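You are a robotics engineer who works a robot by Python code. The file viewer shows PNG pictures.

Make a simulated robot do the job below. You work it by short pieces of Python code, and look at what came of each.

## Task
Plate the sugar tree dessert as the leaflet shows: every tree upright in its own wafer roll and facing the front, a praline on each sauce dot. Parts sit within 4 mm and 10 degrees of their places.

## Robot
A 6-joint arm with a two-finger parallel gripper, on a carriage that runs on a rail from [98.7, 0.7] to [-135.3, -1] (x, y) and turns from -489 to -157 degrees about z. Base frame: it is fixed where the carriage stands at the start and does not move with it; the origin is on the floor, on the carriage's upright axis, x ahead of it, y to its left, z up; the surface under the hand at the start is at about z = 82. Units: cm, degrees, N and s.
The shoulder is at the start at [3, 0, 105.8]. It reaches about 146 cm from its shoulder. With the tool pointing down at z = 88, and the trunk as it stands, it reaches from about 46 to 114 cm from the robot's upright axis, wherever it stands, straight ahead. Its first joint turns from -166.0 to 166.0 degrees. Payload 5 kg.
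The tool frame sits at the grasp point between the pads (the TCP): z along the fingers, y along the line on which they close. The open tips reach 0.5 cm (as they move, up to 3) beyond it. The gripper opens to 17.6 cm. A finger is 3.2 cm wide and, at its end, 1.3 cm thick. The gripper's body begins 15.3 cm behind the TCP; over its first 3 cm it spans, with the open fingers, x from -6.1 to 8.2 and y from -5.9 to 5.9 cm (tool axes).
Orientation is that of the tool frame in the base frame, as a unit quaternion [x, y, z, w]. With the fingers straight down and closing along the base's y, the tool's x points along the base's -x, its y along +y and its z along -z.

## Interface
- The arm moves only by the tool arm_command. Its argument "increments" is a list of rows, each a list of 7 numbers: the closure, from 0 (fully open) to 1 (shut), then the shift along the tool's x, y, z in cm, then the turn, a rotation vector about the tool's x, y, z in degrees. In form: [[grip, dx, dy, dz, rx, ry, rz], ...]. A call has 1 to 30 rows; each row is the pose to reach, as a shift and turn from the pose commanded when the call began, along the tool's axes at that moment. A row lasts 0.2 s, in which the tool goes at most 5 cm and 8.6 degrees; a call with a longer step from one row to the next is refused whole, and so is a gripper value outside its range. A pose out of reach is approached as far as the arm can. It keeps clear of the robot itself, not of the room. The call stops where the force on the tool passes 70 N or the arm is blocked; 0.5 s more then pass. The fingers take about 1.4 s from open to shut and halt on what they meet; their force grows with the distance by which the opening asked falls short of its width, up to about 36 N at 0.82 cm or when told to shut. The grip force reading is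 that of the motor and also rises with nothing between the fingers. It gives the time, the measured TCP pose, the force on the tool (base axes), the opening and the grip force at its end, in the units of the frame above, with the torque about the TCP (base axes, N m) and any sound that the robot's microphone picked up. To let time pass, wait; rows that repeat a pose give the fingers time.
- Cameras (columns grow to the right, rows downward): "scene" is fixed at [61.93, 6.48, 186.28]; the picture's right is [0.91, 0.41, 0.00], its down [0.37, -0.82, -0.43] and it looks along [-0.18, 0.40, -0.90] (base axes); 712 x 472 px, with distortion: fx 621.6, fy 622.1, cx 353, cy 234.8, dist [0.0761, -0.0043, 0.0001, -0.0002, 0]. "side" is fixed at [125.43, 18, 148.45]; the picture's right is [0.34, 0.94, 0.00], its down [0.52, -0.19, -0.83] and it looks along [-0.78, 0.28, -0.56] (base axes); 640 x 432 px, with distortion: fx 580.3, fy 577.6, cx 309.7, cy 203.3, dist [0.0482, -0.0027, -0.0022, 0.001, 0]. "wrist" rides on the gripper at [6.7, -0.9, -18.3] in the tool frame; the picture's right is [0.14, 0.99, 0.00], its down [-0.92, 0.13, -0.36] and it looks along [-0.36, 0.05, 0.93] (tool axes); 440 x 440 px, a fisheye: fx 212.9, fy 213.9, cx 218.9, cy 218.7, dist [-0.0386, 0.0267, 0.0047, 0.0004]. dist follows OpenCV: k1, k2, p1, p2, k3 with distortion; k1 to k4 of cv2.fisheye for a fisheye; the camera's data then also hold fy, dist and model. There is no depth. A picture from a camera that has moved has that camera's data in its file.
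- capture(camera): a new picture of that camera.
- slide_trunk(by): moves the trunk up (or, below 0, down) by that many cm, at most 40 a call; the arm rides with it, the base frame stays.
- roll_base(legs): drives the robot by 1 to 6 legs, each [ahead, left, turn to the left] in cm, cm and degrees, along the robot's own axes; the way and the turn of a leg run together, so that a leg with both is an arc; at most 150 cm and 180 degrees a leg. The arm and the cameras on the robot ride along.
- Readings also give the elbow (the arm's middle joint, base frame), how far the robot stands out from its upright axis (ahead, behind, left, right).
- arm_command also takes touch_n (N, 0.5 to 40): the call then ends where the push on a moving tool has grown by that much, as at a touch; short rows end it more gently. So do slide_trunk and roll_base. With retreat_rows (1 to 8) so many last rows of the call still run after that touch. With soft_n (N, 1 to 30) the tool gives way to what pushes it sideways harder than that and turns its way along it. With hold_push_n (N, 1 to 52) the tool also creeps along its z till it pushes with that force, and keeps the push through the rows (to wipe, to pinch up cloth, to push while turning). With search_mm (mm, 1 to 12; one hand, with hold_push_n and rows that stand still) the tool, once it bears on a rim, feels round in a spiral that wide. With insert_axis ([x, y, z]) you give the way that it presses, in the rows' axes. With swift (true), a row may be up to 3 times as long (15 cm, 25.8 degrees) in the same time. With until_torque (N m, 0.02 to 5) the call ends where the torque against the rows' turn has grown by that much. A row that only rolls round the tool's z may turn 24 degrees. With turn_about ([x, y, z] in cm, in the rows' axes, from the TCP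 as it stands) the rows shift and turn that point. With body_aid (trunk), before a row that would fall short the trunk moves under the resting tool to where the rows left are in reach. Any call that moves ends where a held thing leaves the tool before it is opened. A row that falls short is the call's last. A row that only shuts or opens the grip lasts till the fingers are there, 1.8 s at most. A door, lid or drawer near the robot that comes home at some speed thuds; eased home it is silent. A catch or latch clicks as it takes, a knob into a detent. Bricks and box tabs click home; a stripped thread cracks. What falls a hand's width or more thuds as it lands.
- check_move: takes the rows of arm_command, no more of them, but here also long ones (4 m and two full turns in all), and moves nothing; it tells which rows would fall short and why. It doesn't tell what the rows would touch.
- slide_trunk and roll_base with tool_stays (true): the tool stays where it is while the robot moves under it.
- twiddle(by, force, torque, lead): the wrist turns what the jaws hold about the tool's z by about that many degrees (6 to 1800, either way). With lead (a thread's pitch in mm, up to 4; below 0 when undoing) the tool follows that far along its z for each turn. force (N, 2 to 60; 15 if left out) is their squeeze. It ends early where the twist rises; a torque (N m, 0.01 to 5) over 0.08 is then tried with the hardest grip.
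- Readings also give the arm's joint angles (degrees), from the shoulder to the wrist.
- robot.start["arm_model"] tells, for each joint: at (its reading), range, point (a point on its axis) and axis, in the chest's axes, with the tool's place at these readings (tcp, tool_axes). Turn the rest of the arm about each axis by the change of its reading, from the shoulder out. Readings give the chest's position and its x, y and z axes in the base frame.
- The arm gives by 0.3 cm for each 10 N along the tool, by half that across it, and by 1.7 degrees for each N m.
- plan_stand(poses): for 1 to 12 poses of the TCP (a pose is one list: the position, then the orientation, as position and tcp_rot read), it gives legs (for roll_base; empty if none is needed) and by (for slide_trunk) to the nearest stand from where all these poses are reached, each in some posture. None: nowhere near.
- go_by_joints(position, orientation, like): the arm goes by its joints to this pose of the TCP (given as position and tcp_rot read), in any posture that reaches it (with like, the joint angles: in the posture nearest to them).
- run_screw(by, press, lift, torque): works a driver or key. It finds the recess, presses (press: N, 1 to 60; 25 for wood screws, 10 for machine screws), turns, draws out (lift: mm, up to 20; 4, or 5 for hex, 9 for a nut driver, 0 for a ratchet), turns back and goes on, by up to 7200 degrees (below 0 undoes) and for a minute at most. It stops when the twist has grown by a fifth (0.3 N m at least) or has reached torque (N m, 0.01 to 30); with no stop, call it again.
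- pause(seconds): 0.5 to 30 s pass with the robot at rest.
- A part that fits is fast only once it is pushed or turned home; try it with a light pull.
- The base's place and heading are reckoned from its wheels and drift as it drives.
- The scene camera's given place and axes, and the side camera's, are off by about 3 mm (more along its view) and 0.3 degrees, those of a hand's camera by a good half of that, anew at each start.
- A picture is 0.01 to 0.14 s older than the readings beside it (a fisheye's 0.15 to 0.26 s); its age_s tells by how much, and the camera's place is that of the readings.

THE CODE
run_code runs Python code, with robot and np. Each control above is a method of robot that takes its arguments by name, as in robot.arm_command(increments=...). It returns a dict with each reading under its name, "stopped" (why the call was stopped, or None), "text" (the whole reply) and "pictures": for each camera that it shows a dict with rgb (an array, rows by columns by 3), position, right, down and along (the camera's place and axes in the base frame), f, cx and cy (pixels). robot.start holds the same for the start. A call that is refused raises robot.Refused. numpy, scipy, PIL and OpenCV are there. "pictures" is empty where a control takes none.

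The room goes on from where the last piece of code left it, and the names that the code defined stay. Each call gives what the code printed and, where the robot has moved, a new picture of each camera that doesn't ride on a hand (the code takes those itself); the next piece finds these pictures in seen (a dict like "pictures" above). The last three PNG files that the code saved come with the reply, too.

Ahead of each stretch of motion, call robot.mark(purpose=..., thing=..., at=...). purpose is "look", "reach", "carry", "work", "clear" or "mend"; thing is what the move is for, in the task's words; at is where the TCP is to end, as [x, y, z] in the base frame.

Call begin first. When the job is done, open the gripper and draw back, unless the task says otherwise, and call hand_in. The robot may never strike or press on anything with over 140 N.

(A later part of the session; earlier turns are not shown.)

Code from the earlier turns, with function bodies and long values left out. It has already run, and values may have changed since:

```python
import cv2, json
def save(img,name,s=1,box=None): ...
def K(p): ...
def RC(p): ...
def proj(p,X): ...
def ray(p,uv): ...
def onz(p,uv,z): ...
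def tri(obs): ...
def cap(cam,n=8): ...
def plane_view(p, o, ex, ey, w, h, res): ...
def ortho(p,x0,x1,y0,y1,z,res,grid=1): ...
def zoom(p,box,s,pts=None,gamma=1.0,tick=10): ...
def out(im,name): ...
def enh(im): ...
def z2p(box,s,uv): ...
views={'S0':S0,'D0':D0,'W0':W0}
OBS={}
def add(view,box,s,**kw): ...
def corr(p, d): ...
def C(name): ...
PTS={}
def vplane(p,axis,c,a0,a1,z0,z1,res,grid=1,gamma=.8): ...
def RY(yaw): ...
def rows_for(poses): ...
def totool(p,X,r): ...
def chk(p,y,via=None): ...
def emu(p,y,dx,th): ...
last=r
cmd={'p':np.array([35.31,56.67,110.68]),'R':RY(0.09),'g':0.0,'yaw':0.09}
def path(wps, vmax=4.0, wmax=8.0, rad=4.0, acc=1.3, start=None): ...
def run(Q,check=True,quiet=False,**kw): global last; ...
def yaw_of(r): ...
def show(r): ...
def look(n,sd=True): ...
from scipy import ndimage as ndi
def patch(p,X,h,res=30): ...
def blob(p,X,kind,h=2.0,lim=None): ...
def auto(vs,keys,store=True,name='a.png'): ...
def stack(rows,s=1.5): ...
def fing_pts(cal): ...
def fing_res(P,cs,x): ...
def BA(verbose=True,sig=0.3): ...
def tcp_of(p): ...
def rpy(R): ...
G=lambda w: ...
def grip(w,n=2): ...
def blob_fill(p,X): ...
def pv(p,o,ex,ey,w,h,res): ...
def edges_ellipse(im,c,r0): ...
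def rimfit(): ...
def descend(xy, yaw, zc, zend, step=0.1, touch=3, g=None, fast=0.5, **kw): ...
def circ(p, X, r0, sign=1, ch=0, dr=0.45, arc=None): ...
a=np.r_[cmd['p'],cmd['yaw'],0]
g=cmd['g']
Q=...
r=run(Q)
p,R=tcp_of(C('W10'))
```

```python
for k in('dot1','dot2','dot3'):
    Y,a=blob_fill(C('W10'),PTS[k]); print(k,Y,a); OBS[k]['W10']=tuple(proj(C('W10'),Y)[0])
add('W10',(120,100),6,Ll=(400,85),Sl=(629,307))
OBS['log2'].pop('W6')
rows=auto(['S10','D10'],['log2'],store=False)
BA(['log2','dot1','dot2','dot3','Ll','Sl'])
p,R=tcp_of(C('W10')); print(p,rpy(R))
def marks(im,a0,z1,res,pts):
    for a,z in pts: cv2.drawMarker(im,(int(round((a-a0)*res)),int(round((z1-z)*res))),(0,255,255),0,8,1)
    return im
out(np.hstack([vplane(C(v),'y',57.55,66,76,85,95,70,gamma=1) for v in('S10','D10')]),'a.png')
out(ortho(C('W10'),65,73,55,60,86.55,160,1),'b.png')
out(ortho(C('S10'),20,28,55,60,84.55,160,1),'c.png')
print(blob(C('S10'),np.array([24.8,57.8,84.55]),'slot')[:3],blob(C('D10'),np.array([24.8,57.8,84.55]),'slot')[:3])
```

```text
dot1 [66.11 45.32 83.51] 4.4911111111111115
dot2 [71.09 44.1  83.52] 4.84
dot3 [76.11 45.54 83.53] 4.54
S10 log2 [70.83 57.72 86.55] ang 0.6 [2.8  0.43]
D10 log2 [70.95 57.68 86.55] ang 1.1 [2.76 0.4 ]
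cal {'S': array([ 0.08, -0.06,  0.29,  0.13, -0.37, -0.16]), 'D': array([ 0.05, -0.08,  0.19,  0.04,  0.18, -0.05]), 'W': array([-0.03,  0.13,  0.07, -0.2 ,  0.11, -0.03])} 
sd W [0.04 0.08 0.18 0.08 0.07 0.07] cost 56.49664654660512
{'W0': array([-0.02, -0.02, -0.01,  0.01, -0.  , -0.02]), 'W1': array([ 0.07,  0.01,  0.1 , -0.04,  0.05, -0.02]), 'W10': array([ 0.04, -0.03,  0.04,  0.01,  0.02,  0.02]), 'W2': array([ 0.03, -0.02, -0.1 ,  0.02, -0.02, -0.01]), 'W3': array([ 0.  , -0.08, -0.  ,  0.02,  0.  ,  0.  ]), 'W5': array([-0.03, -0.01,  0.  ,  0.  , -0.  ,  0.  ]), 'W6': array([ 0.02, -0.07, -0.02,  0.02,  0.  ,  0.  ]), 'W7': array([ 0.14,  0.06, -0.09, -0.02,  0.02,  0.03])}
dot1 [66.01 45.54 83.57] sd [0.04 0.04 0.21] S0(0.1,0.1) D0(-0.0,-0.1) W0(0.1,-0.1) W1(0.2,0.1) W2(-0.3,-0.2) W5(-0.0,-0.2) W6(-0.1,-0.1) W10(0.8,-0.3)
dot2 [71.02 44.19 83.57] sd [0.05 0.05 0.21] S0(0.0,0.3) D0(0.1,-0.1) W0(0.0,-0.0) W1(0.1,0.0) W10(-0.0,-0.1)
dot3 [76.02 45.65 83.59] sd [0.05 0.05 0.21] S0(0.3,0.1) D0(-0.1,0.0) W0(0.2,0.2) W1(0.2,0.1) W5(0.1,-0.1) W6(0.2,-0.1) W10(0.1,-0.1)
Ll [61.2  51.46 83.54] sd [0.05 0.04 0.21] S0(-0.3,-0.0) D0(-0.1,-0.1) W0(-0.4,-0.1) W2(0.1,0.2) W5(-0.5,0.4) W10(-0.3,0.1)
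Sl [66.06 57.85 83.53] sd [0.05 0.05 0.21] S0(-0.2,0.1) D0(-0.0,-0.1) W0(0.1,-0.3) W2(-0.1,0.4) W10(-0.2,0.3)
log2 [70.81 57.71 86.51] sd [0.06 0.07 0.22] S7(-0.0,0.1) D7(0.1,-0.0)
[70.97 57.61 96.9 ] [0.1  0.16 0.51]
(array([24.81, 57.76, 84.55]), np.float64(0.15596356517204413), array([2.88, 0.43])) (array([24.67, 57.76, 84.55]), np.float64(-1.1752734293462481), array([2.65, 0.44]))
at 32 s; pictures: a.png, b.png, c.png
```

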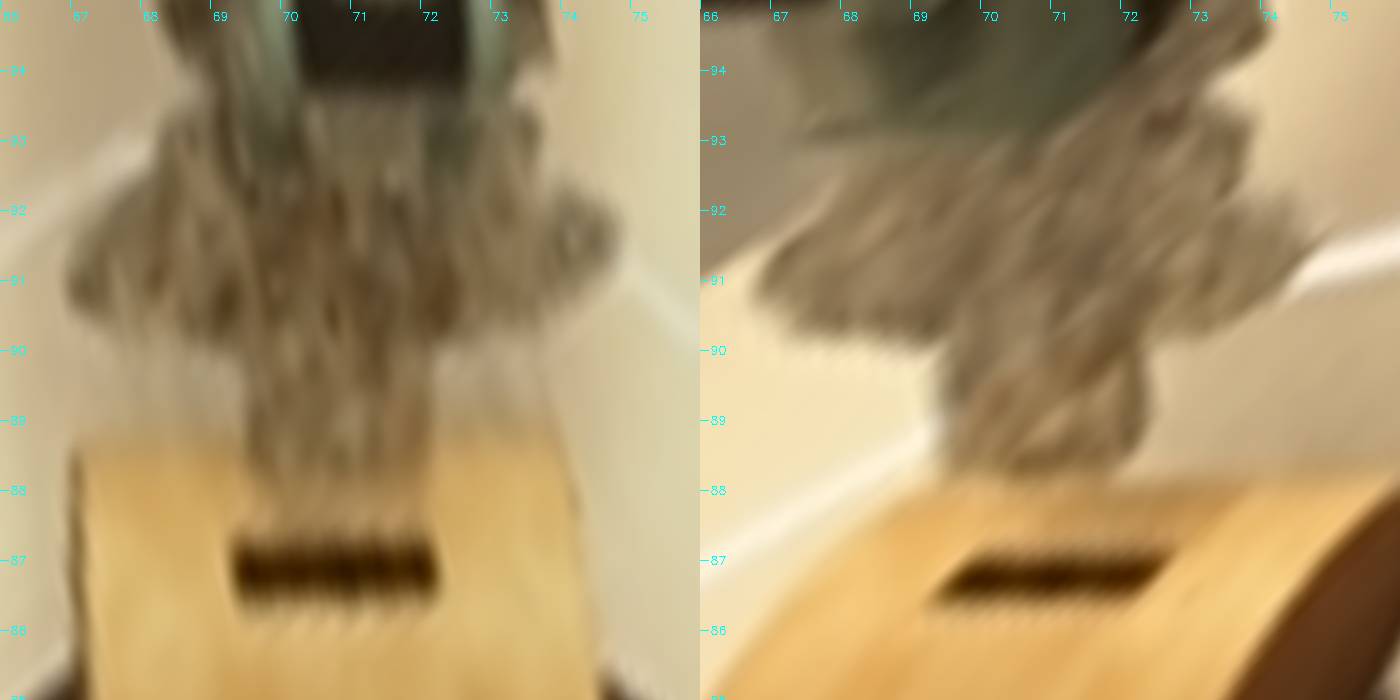

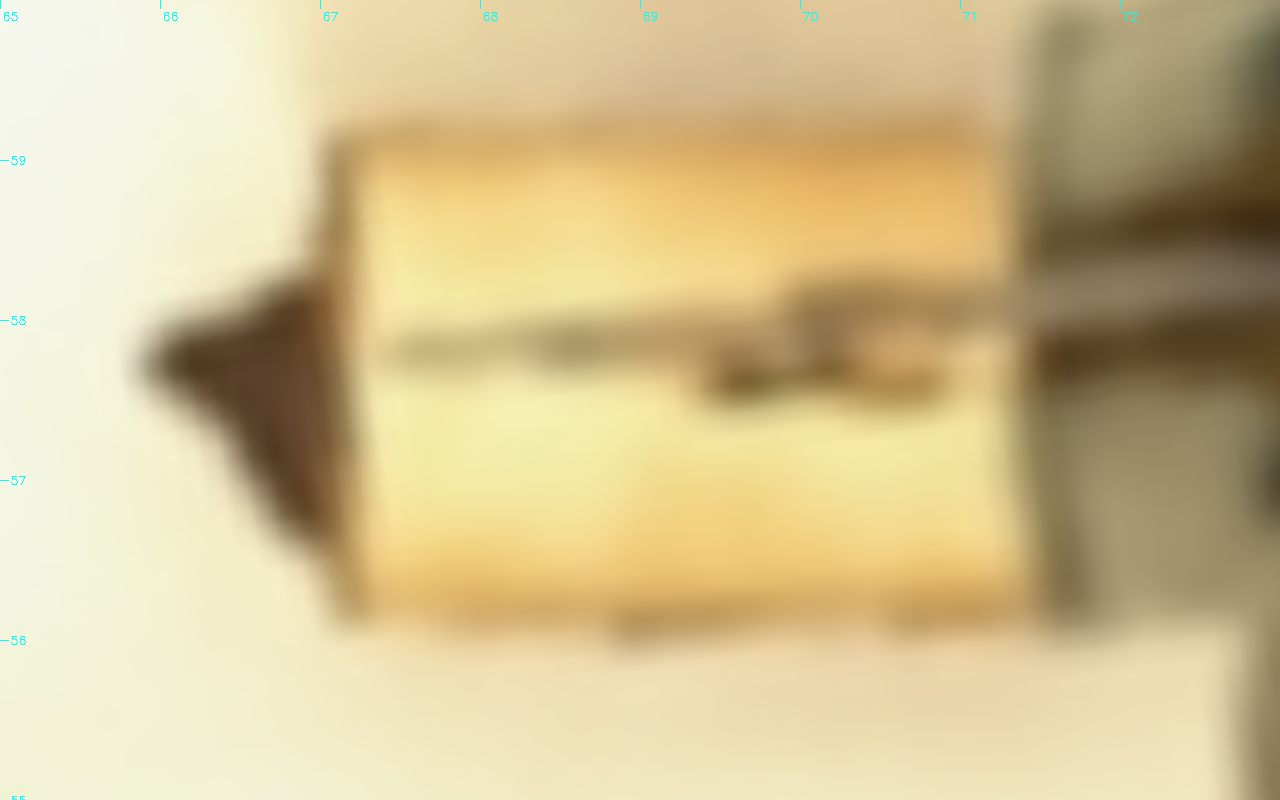

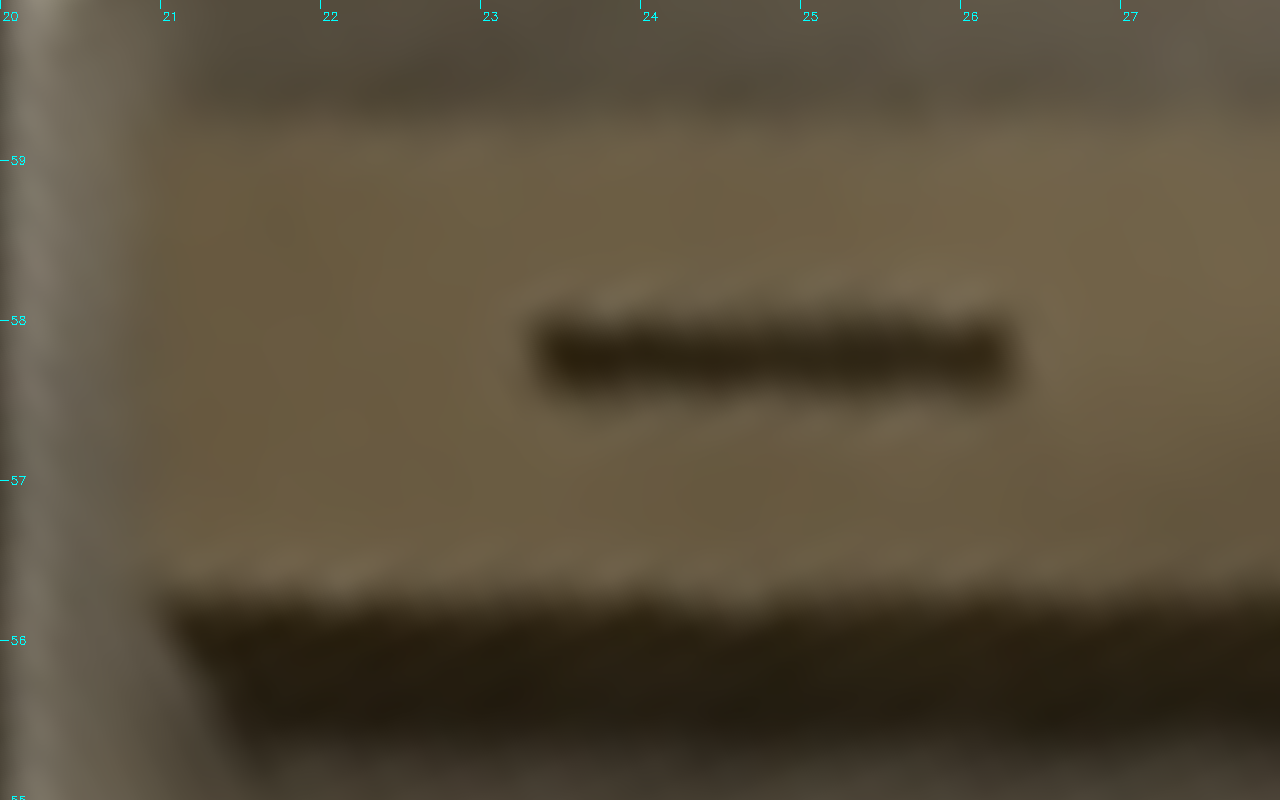

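```python
def insert(xy,yaw,zs,touch=2.5,**kw):
    p0=cmd['p'].copy(); y0=cmd['yaw']; Q=[]
    for i,z in enumerate(zs):
        t=min(1,(i+1)/2); Q.append([p0[0]+(xy[0]-p0[0])*t,p0[1]+(xy[1]-p0[1])*t,z,y0+(yaw-y0)*t,cmd['g']])
    assert len(Q)<=30
    dz=p0[2]-last['position'][2]
    r=run(np.array(Q),touch_n=touch,**kw)
    if r['stopped']: cmd.update(p=np.array([xy[0],xy[1],r['position'][2]]),R=RY(yaw),yaw=yaw)
    return r
robot.mark(purpose='carry',thing='big sugar tree',at=[70.9,57.7,93.6])
zs=[96.4,96.05,95.8]+list(np.arange(95.65,95.0,-.12))+list(np.arange(94.85,93.95,-.22))+list(np.arange(93.85,93.0,-.12))
r=insert((70.97,57.80),0.4,zs); print(r['text'])
look(11)
out(np.hstack([vplane(C(v),'y',57.65,66,76,83,93,70,gamma=1) for v in('S11','D11')]),'a.png')
out(ortho(C('W11'),65,73,55,60,86.55,160,1),'b.png')
```

```text
STOPPED stopped in row 21: the force on the tool changed by as much as was asked; the commanded pose now lies on the row's line, as far along as the tool got
t 36.9 pos [70.91, 57.66, 93.38] cmd [70.91 57.66 93.38] rpy [0.12 0.11 0.57] F [0.1, -0.1, -0.3] T [0.02, 0.01, 0.01] w 0.25 ff 29.7 []
t: 36.9
position: [70.91, 57.66, 93.38]
tcp_rot: [-0.005, 1.0, 0.001, -0.001]
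contact_force: [0.1, -0.1, -0.3]
ft_torque: [0.02, 0.01, 0.01]
width: 0.25
finger_force: 29.7
joint angles: [-34.9, 63.6, 0.0, 62.2, 0.2, 54.2, 34.3]
elbow: [37.53, 34.54, 150.38]
joints allow a turn about the tool's z of: [130.0, -200.0]
trunk travel left (down, up): [-22.4, 12.6]
robot x, y, heading: [-15.24, -0.22, 0.2]
stands out: [136.5, 143.6, 64.5, 24.7]
chest position: [-14.65, -0.08, 125.71]
chest axes: [[1.0, 0.0015, 0.0], [-0.0015, 1.0, 0.0], [0.0, 0.0, 1.0]]
stopped in row 21: the force on the tool changed by as much as was asked; the commanded pose now lies on the row's line, as far along as the tool got
at 37 s; pictures: scene, side, a.png, b.png
```

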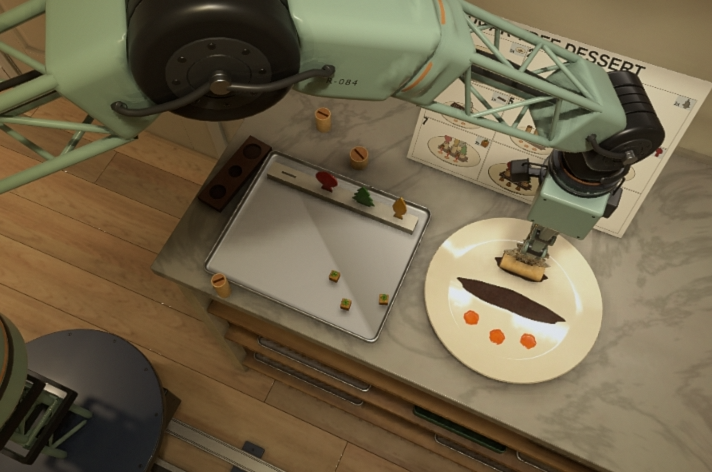

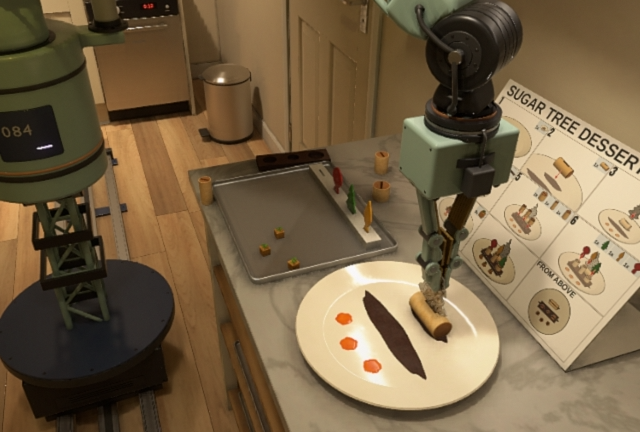

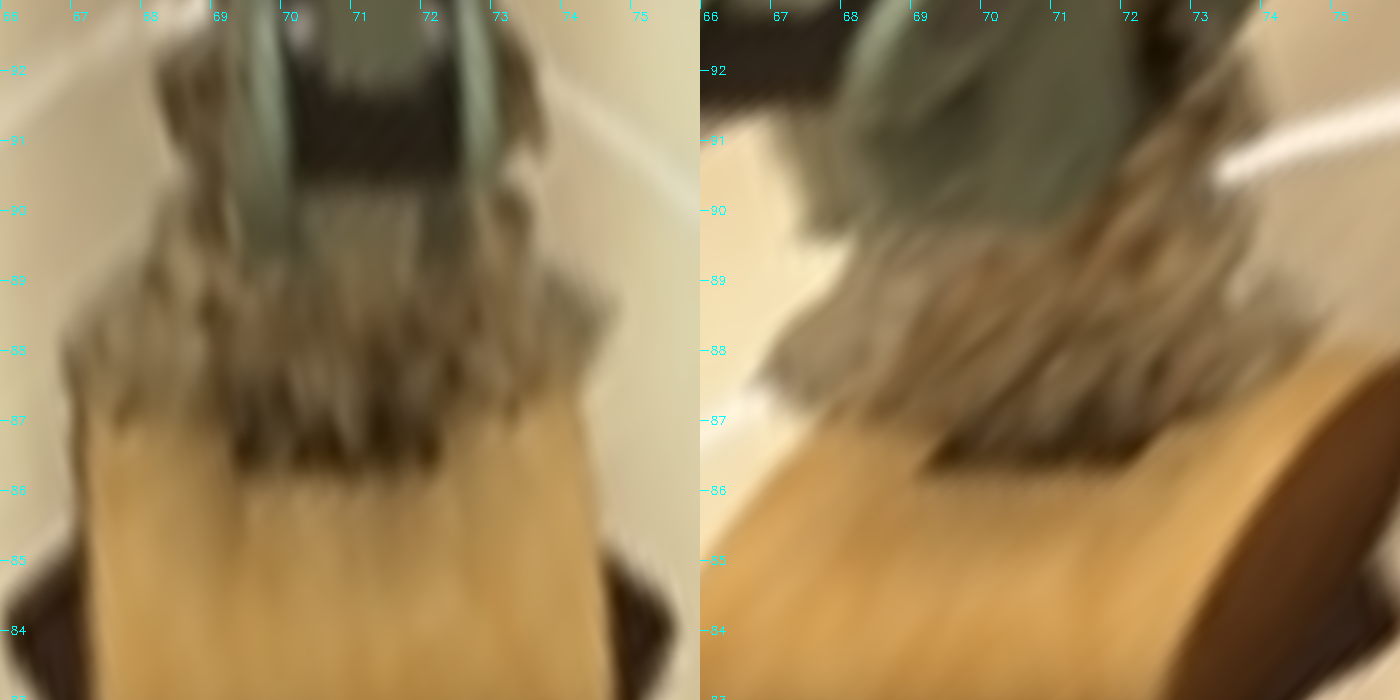

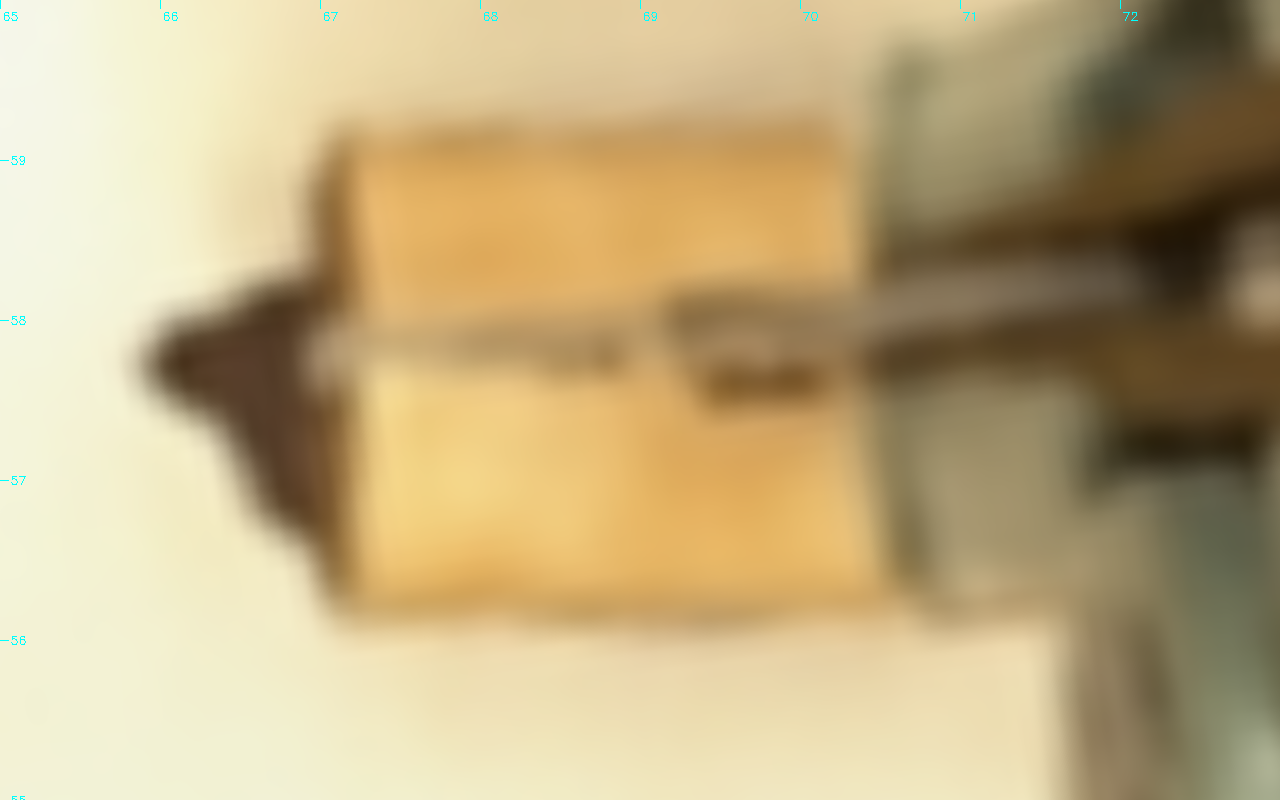

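```python
robot.mark(purpose='clear',thing='big sugar tree',at=[70.9,57.7,102])
r=grip(2.2,1)
robot.mark(purpose='reach',thing='chocolate bar',at=[14.25,50.1,85.3])
Q=path([(70.97,57.8,104.5,0.4,G(2.6)),(45,52,102,38,G(4.5)),(14.25,50.1,97,81.6,G(6.2)),(14.25,50.1,89.5,81.6,G(6.2))],rad=4); print(len(Q)); print(Q[:7])
r=run(Q); look(12)
p,R=tcp_of(C('W12')); print(p,rpy(R))
out(zoom(views['W12'],(0,0,440,440),3,tick=20),'a.png')
out(ortho(C('W12'),8,24,43,66,83.8,55,1),'b.png')
out(np.hstack([vplane(C(v),'y',57.7,64,78,83,99,50,gamma=1) for v in('S12','D12')]),'c.png')
```

```text
t 37.4 pos [70.91, 57.66, 93.38] cmd [70.97 57.8  93.38] rpy [0.12 0.11 0.57] F [-0.3, 0.9, -0.3] T [0.0, -0.01, 0.02] w 2.19 ff 0.0 ['mean force: [-0.23, -0.01, 0.06]']
22
[[ 70.97  57.8   94.5    0.4    0.87]
 [ 70.97  57.8   96.75   0.4    0.87]
 [ 70.97  57.8  100.12   0.4    0.86]
 [ 69.77  57.53 103.59   2.13   0.85]
 [ 66.14  56.72 104.04   7.39   0.83]
 [ 62.41  55.89 103.68  12.79   0.82]
 [ 58.68  55.06 103.32  18.19   0.8 ]]
t 42.7 pos [14.35, 50.24, 89.48] cmd [14.25 50.1  89.5 ] rpy [-0.07 -0.09 81.4 ] F [-0.8, 0.5, -0.2] T [-0.05, 0.0, -0.05] w 6.12 ff 0.1 []
[14.39 50.37 89.49] [-0.2   0.   81.34]
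at 43 s; pictures: scene, side, a.png, b.png, c.png
```

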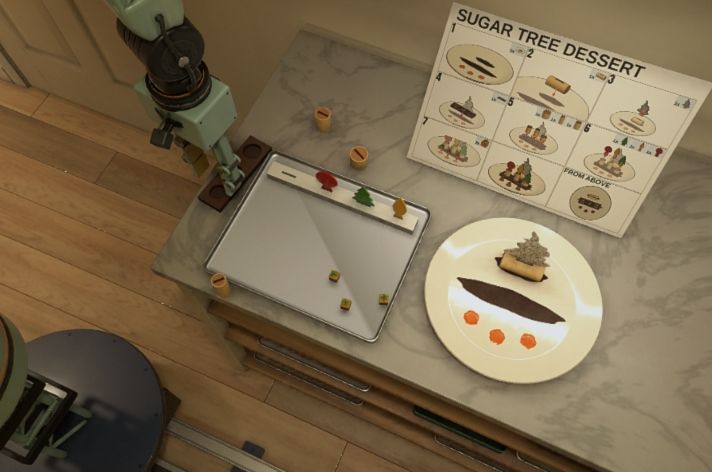

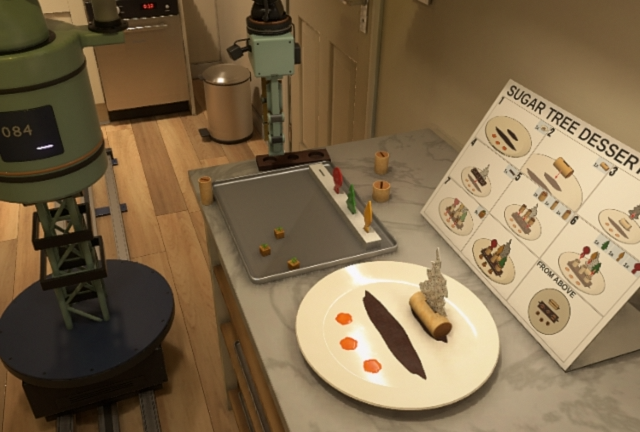

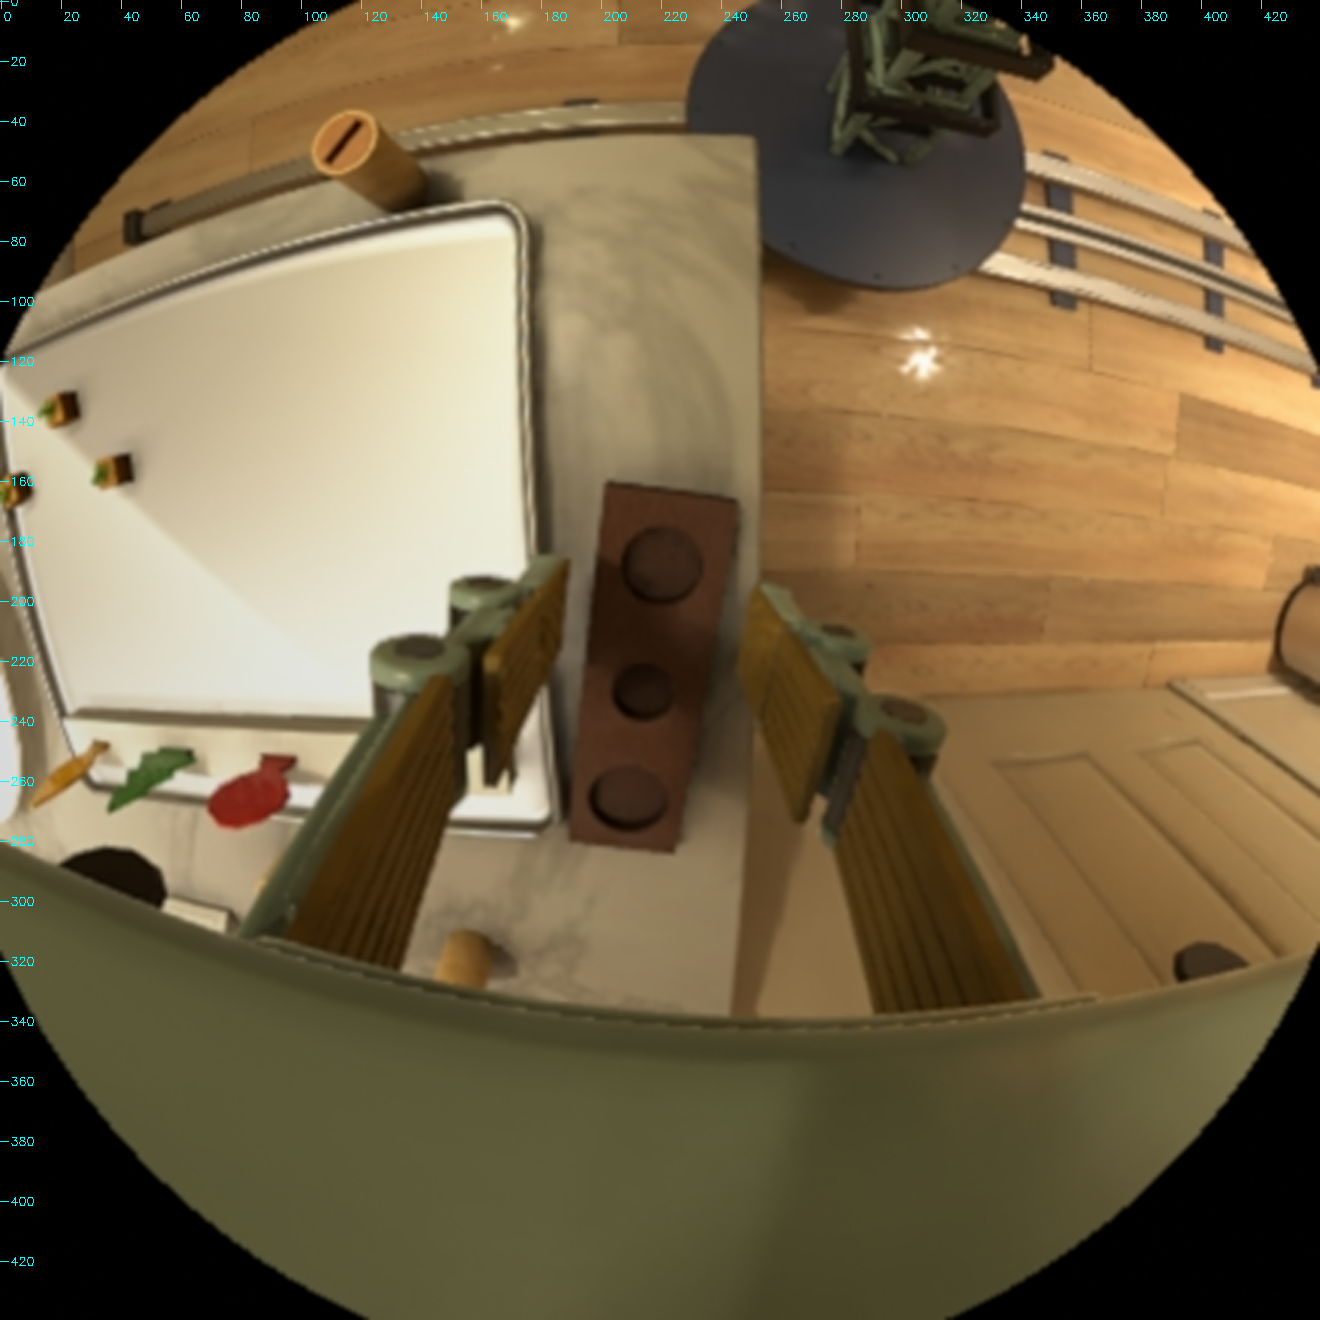

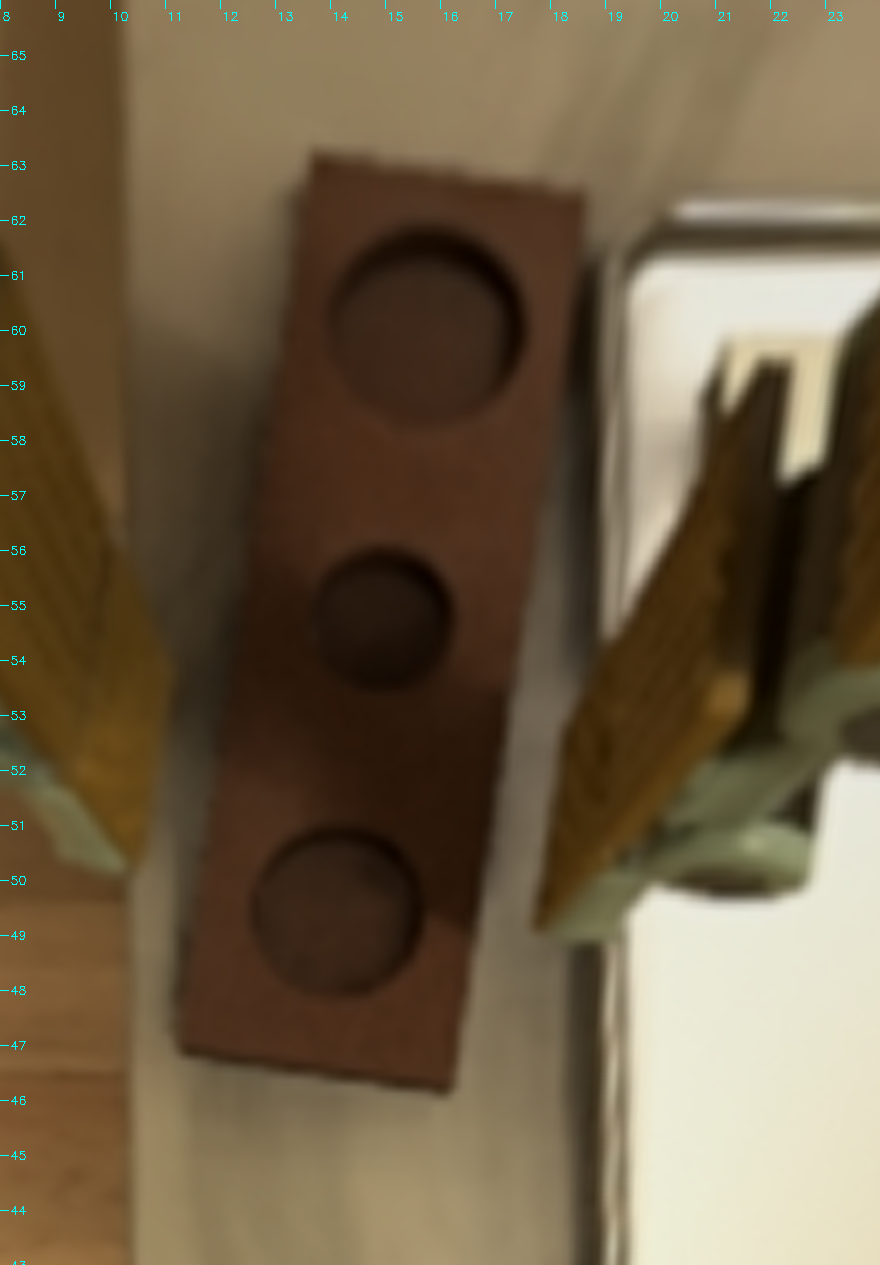

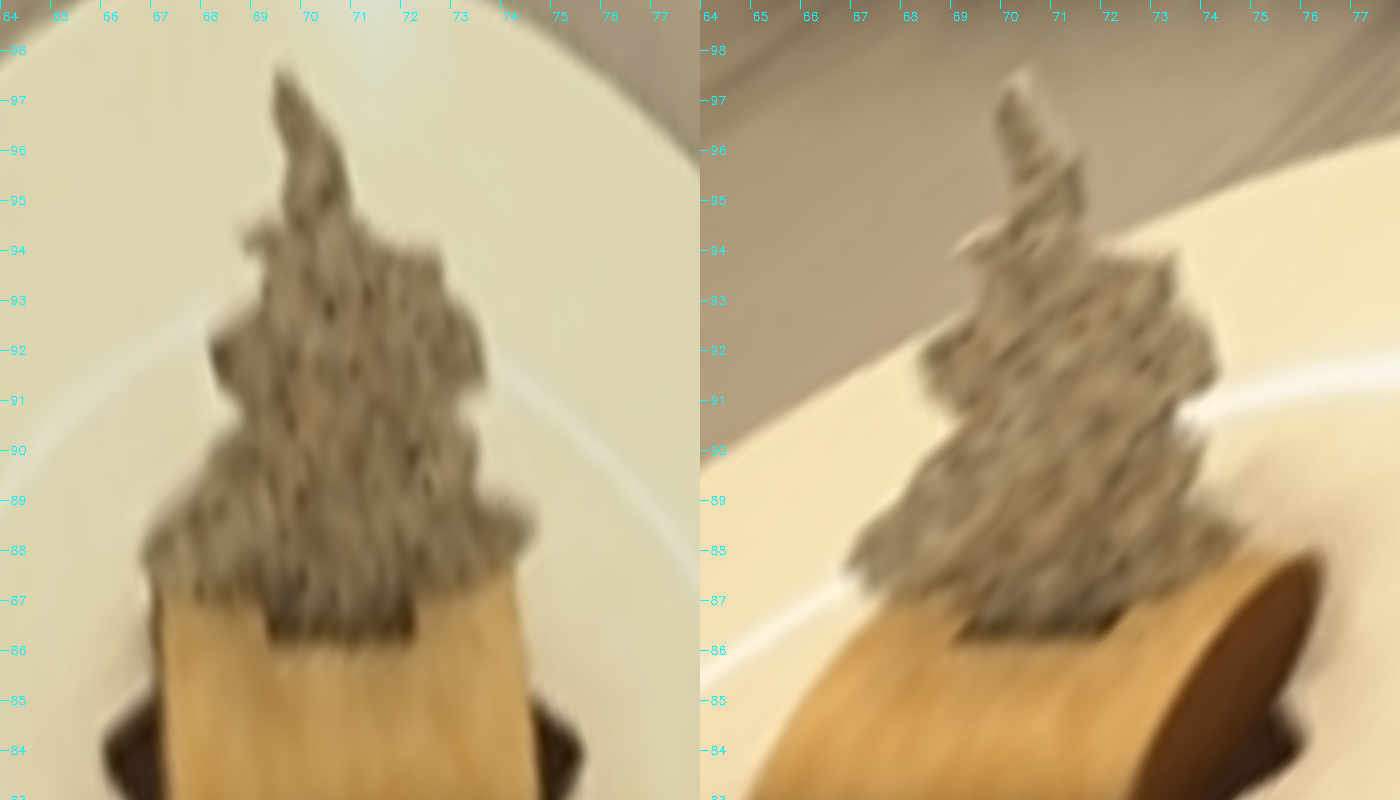

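```python
for k,r0 in(('sM',1.58),('sT',1.33),('sW',1.83)):
    Y,rr,e=circ(C('W12'),PTS[k]+[0.05,.15,0],r0); print(k,Y,'r %.2f e %.3f'%(rr,e)); OBS[k]['W12']=tuple(proj(C('W12'),Y)[0])
auto(['W12'],['rT'])
BA(['sM','sT','sW','rT','rM','rW','log2'])
p,R=tcp_of(C('W12')); print(p,rpy(R),cmd['p'])
def sweep(v1,v2,c,h,zs):
    o=[]
    for z in zs:
        a=patch(C(v1),np.r_[c,z],h,10)[0].mean(2); b=patch(C(v2),np.r_[c,z],h,10)[0].mean(2)
        f=lambda a:(lambda d:d/d.std())(ndi.gaussian_filter(a,1.5)-ndi.gaussian_filter(a,7))
        o.append((f(a)*f(b)).mean())
    i=np.argmax(o); return round(zs[i],2),round(float(o[i]),2)
zs=np.arange(81,84,.05)
print(sweep('S12','D12',[30,80],5,zs),sweep('S12','W7',[20,78],5,zs),sweep('S12','W12',[14.5,38],3,zs),sweep('S12','D12',[92,55],4,zs),sweep('S12','W5',[92,50],4,zs))
u=PTS['sW']-PTS['sM']; u[2]=0; u/=np.linalg.norm(u); n=np.array([u[1],-u[0],0]); print(np.degrees(np.arctan2(u[1],u[0])))
c=PTS['sT'].copy()
def side_view(v):
    o=c+n*2.5-u*10; o[2]=86; return plane_view(C(v),o,u,[0,0,-1],20,5,60)
im=np.vstack([side_view('D10'),side_view('S10')]); im=(255*(im/255.)**.6).astype(np.uint8).copy()
for k in range(10): cv2.putText(im,'-%d'%(86-k%5),(0,k*60+4),0,.4,(0,255,255),1)
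out(im,'a.png')
```

```text
sM [14.13 49.43 83.78] r 1.59 e 0.014
sT [14.94 54.71 83.85] r 1.31 e 0.009
sW [15.74 60.   83.86] r 1.81 e 0.014
W12 rT [24.73 32.79 87.94] ang 48.3 [1.76 0.38]
cal {'S': array([ 0.06, -0.08,  0.32,  0.13, -0.35, -0.12]), 'D': array([ 0.  , -0.06,  0.23,  0.06,  0.21, -0.02]), 'W': array([-0.02,  0.13,  0.06, -0.21,  0.1 ,  0.01])} 
sd W [0.04 0.08 0.18 0.08 0.07 0.06] cost 58.649297840657255
{'W0': array([-0.01, -0.02, -0.  ,  0.02,  0.  , -0.02]), 'W1': array([ 0.08,  0.01,  0.11, -0.04,  0.06, -0.02]), 'W10': array([ 0.04, -0.03,  0.04,  0.01,  0.02,  0.02]), 'W12': array([ 0.01, -0.08, -0.04,  0.02,  0.  , -0.  ]), 'W2': array([ 0.02,  0.01, -0.08,  0.01, -0.03, -0.01]), 'W3': array([-0.01, -0.05, -0.  ,  0.01, -0.  ,  0.  ]), 'W5': array([-0.02, -0.01,  0.01,  0.  , -0.  ,  0.  ]), 'W6': array([ 0.02, -0.07, -0.02,  0.02,  0.  ,  0.  ]), 'W7': array([ 0.16,  0.07, -0.08, -0.02,  0.03,  0.03])}
rM [25.51 71.7  86.76] sd [0.05 0.07 0.22] S0(-0.1,0.1) D0(-0.0,0.0) W0(-0.1,-0.1) W1(-0.1,-0.1) W2(0.1,-0.1) W7(0.5,0.3)
rW [35.46 66.76 85.77] sd [0.05 0.06 0.23] S0(0.0,0.0) D0(0.1,-0.0) W0(-0.2,0.0) W1(0.1,-0.1)
rT [24.71 32.67 87.94] sd [0.05 0.05 0.2 ] S0(0.1,0.1) D0(0.2,0.1) W0(0.1,-0.1) W1(0.4,-0.1) W2(-0.1,-0.1) W7(-0.4,-0.2) W12(-0.0,-0.1)
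sW [15.71 59.91 83.88] sd [0.05 0.06 0.23] S0(-0.1,-0.0) W0(-0.1,0.1) W1(-0.1,0.1) W7(0.1,0.0) W12(0.1,0.1)
sT [14.93 54.6  83.89] sd [0.05 0.05 0.22] S0(0.0,-0.0) D0(-0.1,0.0) W0(-0.1,-0.3) W1(-0.0,0.1) W7(0.2,0.1) W12(0.0,-0.0)
sM [14.12 49.31 83.81] sd [0.05 0.05 0.22] S0(0.2,-0.0) D0(-0.0,0.0) W0(-0.0,-0.2) W2(0.3,0.1) W1(0.1,0.2) W7(0.0,-0.0) W12(-0.1,-0.2)
log2 [70.81 57.7  86.52] sd [0.06 0.07 0.22] S7(-0.0,0.1) D7(0.1,-0.0)
[14.37 50.28 89.49] [-0.21  0.02 81.35] [14.25 50.1  89.5 ]
(np.float64(82.45), 0.21) (np.float64(83.95), 0.29) (np.float64(82.35), 0.82) (np.float64(82.45), 0.3) (np.float64(82.65), 0.9)
81.45944443135974
at 43 s; pictures: a.png
```

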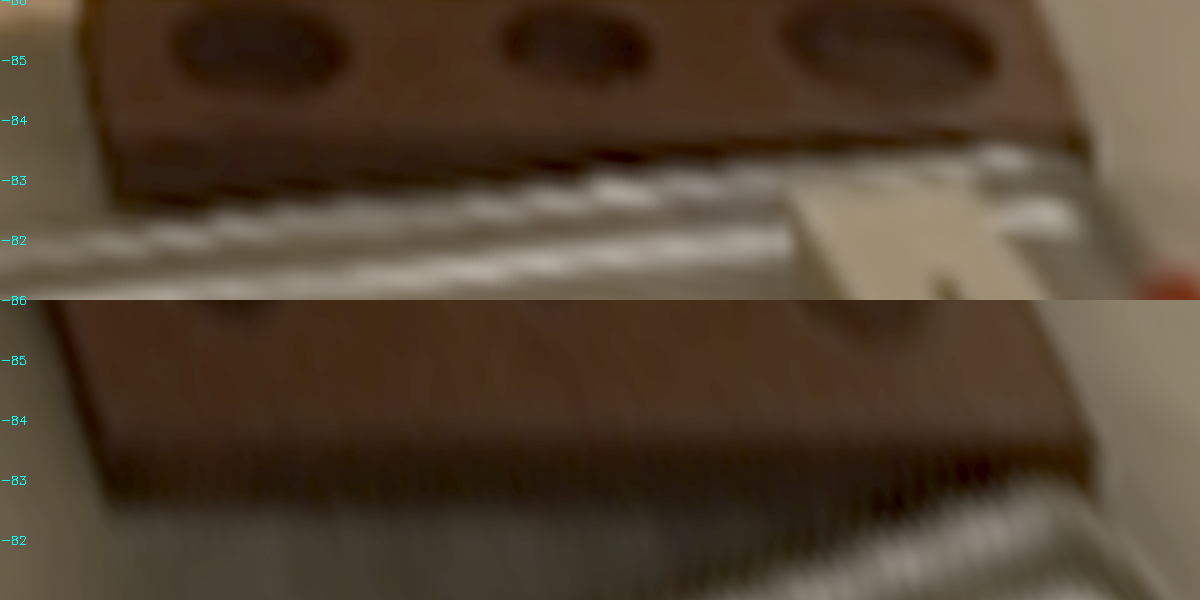

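```python
cmd['g']=G(5.6)
zs=[88.9,88.3,87.7,87.1,86.6,86.2,85.9,85.7,85.55,85.42,85.3]
r=insert((14.09,49.6),81.7,zs,touch=3); look(13)
p,R=tcp_of(C('W13')); print(p,rpy(R))
out(zoom(views['W13'],(140,140,300,290),7,gamma=.8),'a.png')
out(np.hstack([zoom(views['S13'],(190,150,270,225),9,gamma=.7)[:675],zoom(views['D13'],(245,120,320,195),9,gamma=.7)]),'b.png')
```

```text
t 45.5 pos [14.12, 49.62, 85.31] cmd [14.09 49.6  85.3 ] rpy [ 0.   0.  81.4] F [-0.3, 0.4, -0.2] T [-0.03, 0.03, -0.05] w 5.64 ff 0.0 []
[14.22 49.56 85.49] [-0.17  0.12 81.4 ]
at 45 s; pictures: scene, side, a.png, b.png
```

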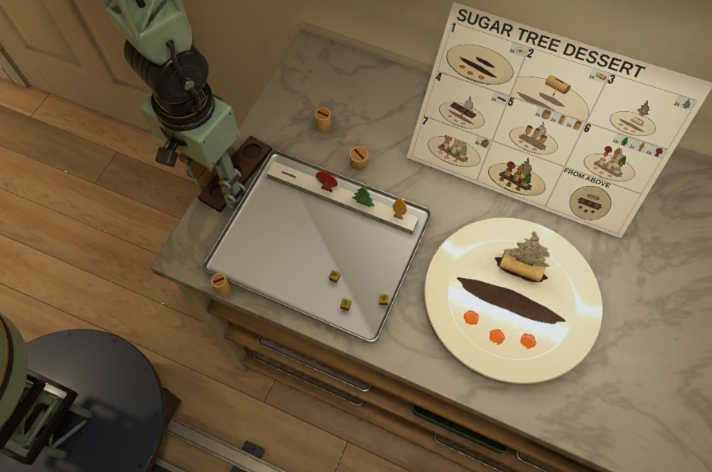

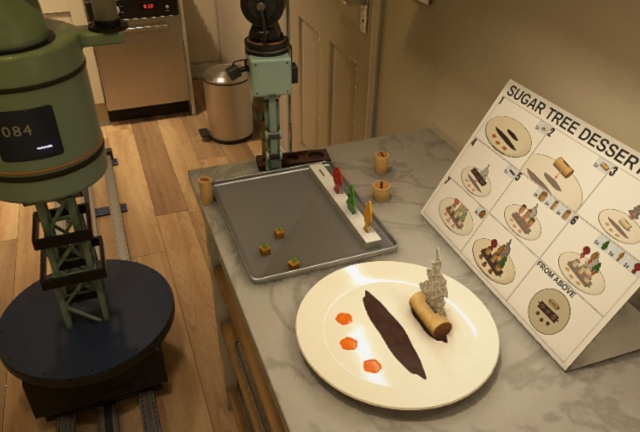

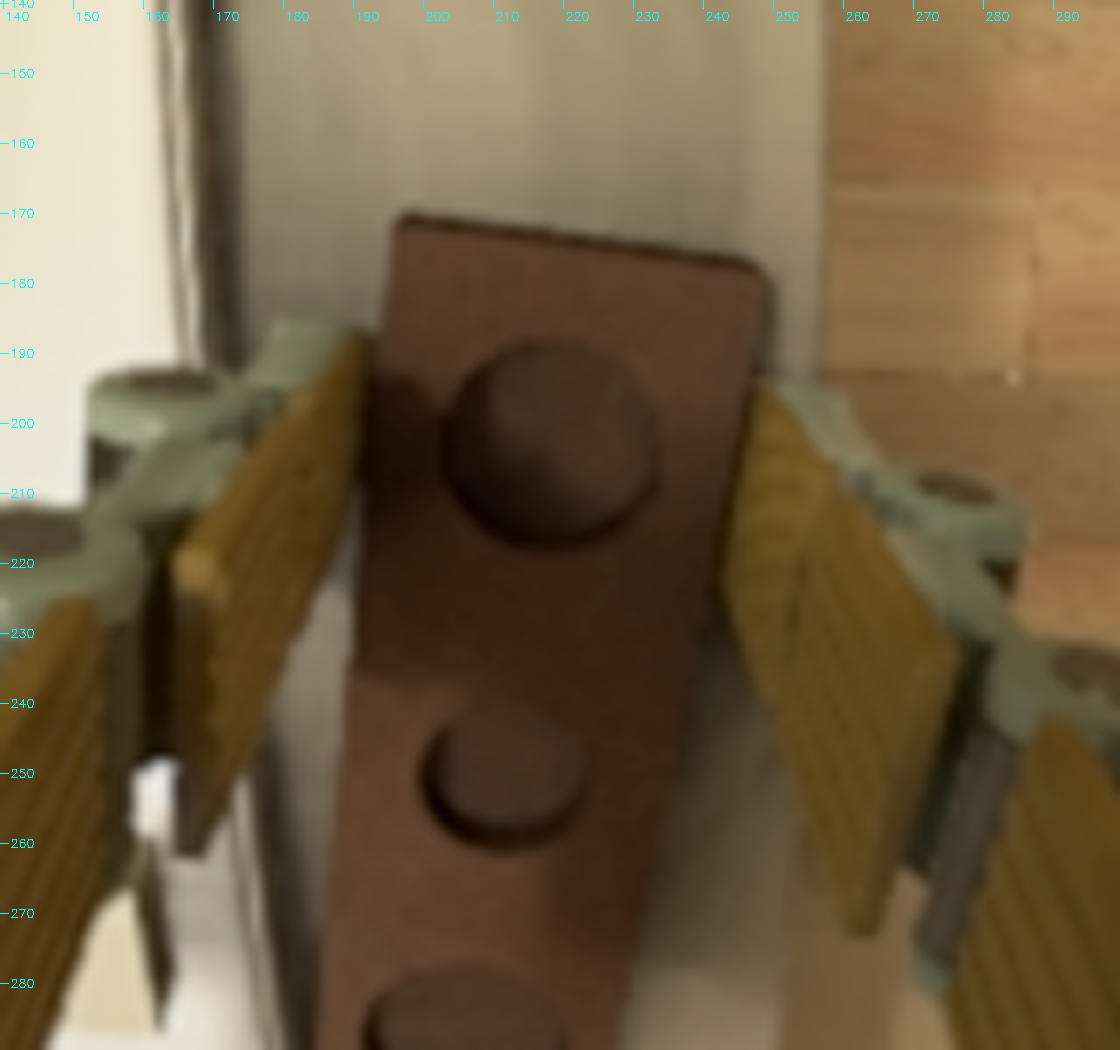

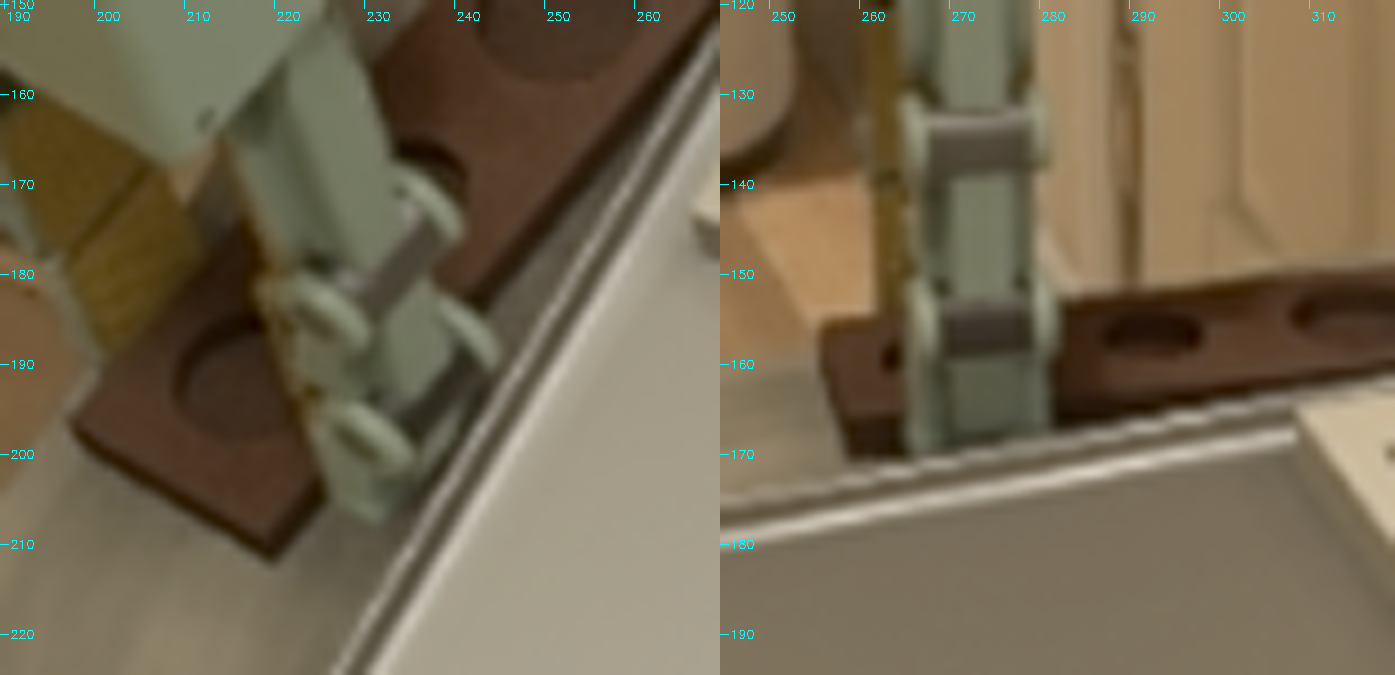

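```python
r=grip(4.25,2)
assert 4.7<r['width']<5.3
look(14,False)
for k,r0 in(('sM',1.58),('sT',1.33),('sW',1.83)):
    Y,rr,e=circ(C('W14'),PTS[k],r0); p,R=tcp_of(C('W14')); print(k,Y,'r %.2f e %.3f'%(rr,e),R.T@(Y-p))
g=cmd['g']
robot.mark(purpose='carry',thing='chocolate bar',at=[66.0,51.3,86.3])
Q=path([(14.09,49.6,96.5,81.7,g),(46,48.8,97,4,g),(66.05,51.3,95,0.4,g),(66.05,51.3,88.6,0.4,g)],rad=4,acc=1.0,vmax=3.6,wmax=7.2); print(len(Q))
r=run(Q); look(15)
p,R=tcp_of(C('W15')); print(p,rpy(R))
out(zoom(views['W15'],(0,0,440,440),3,tick=20),'a.png')
out(zoom(views['D15'],(330,240,480,400),7),'b.png')
```

```text
t 46.4 pos [14.12, 49.63, 85.31] cmd [14.09 49.6  85.3 ] rpy [-0.01  0.16 81.65] F [-0.1, 0.1, -0.6] T [-0.04, 0.03, 0.0] w 5.19 ff 31.7 ['mean force: [0.16, -0.08, -0.08]']
sM [14.07 49.34 83.81] r 1.59 e 0.013 [0.39 0.04 1.55]
sT [14.87 54.58 83.89] r 1.35 e 0.021 [-4.9   0.01  1.46]
sW [15.7  59.92 83.88] r 1.82 e 0.013 [-10.31  -0.04   1.45]
24
t 51.7 pos [66.12, 51.3, 88.75] cmd [66.05 51.3  88.6 ] rpy [ 0.23 -0.12  0.34] F [-0.6, -0.5, -1.0] T [0.04, 0.02, -0.01] w 5.19 ff 31.8 []
[66.06 51.09 88.7 ] [ 0.11 -0.08  0.25]
at 52 s; pictures: scene, side, a.png, b.png
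```

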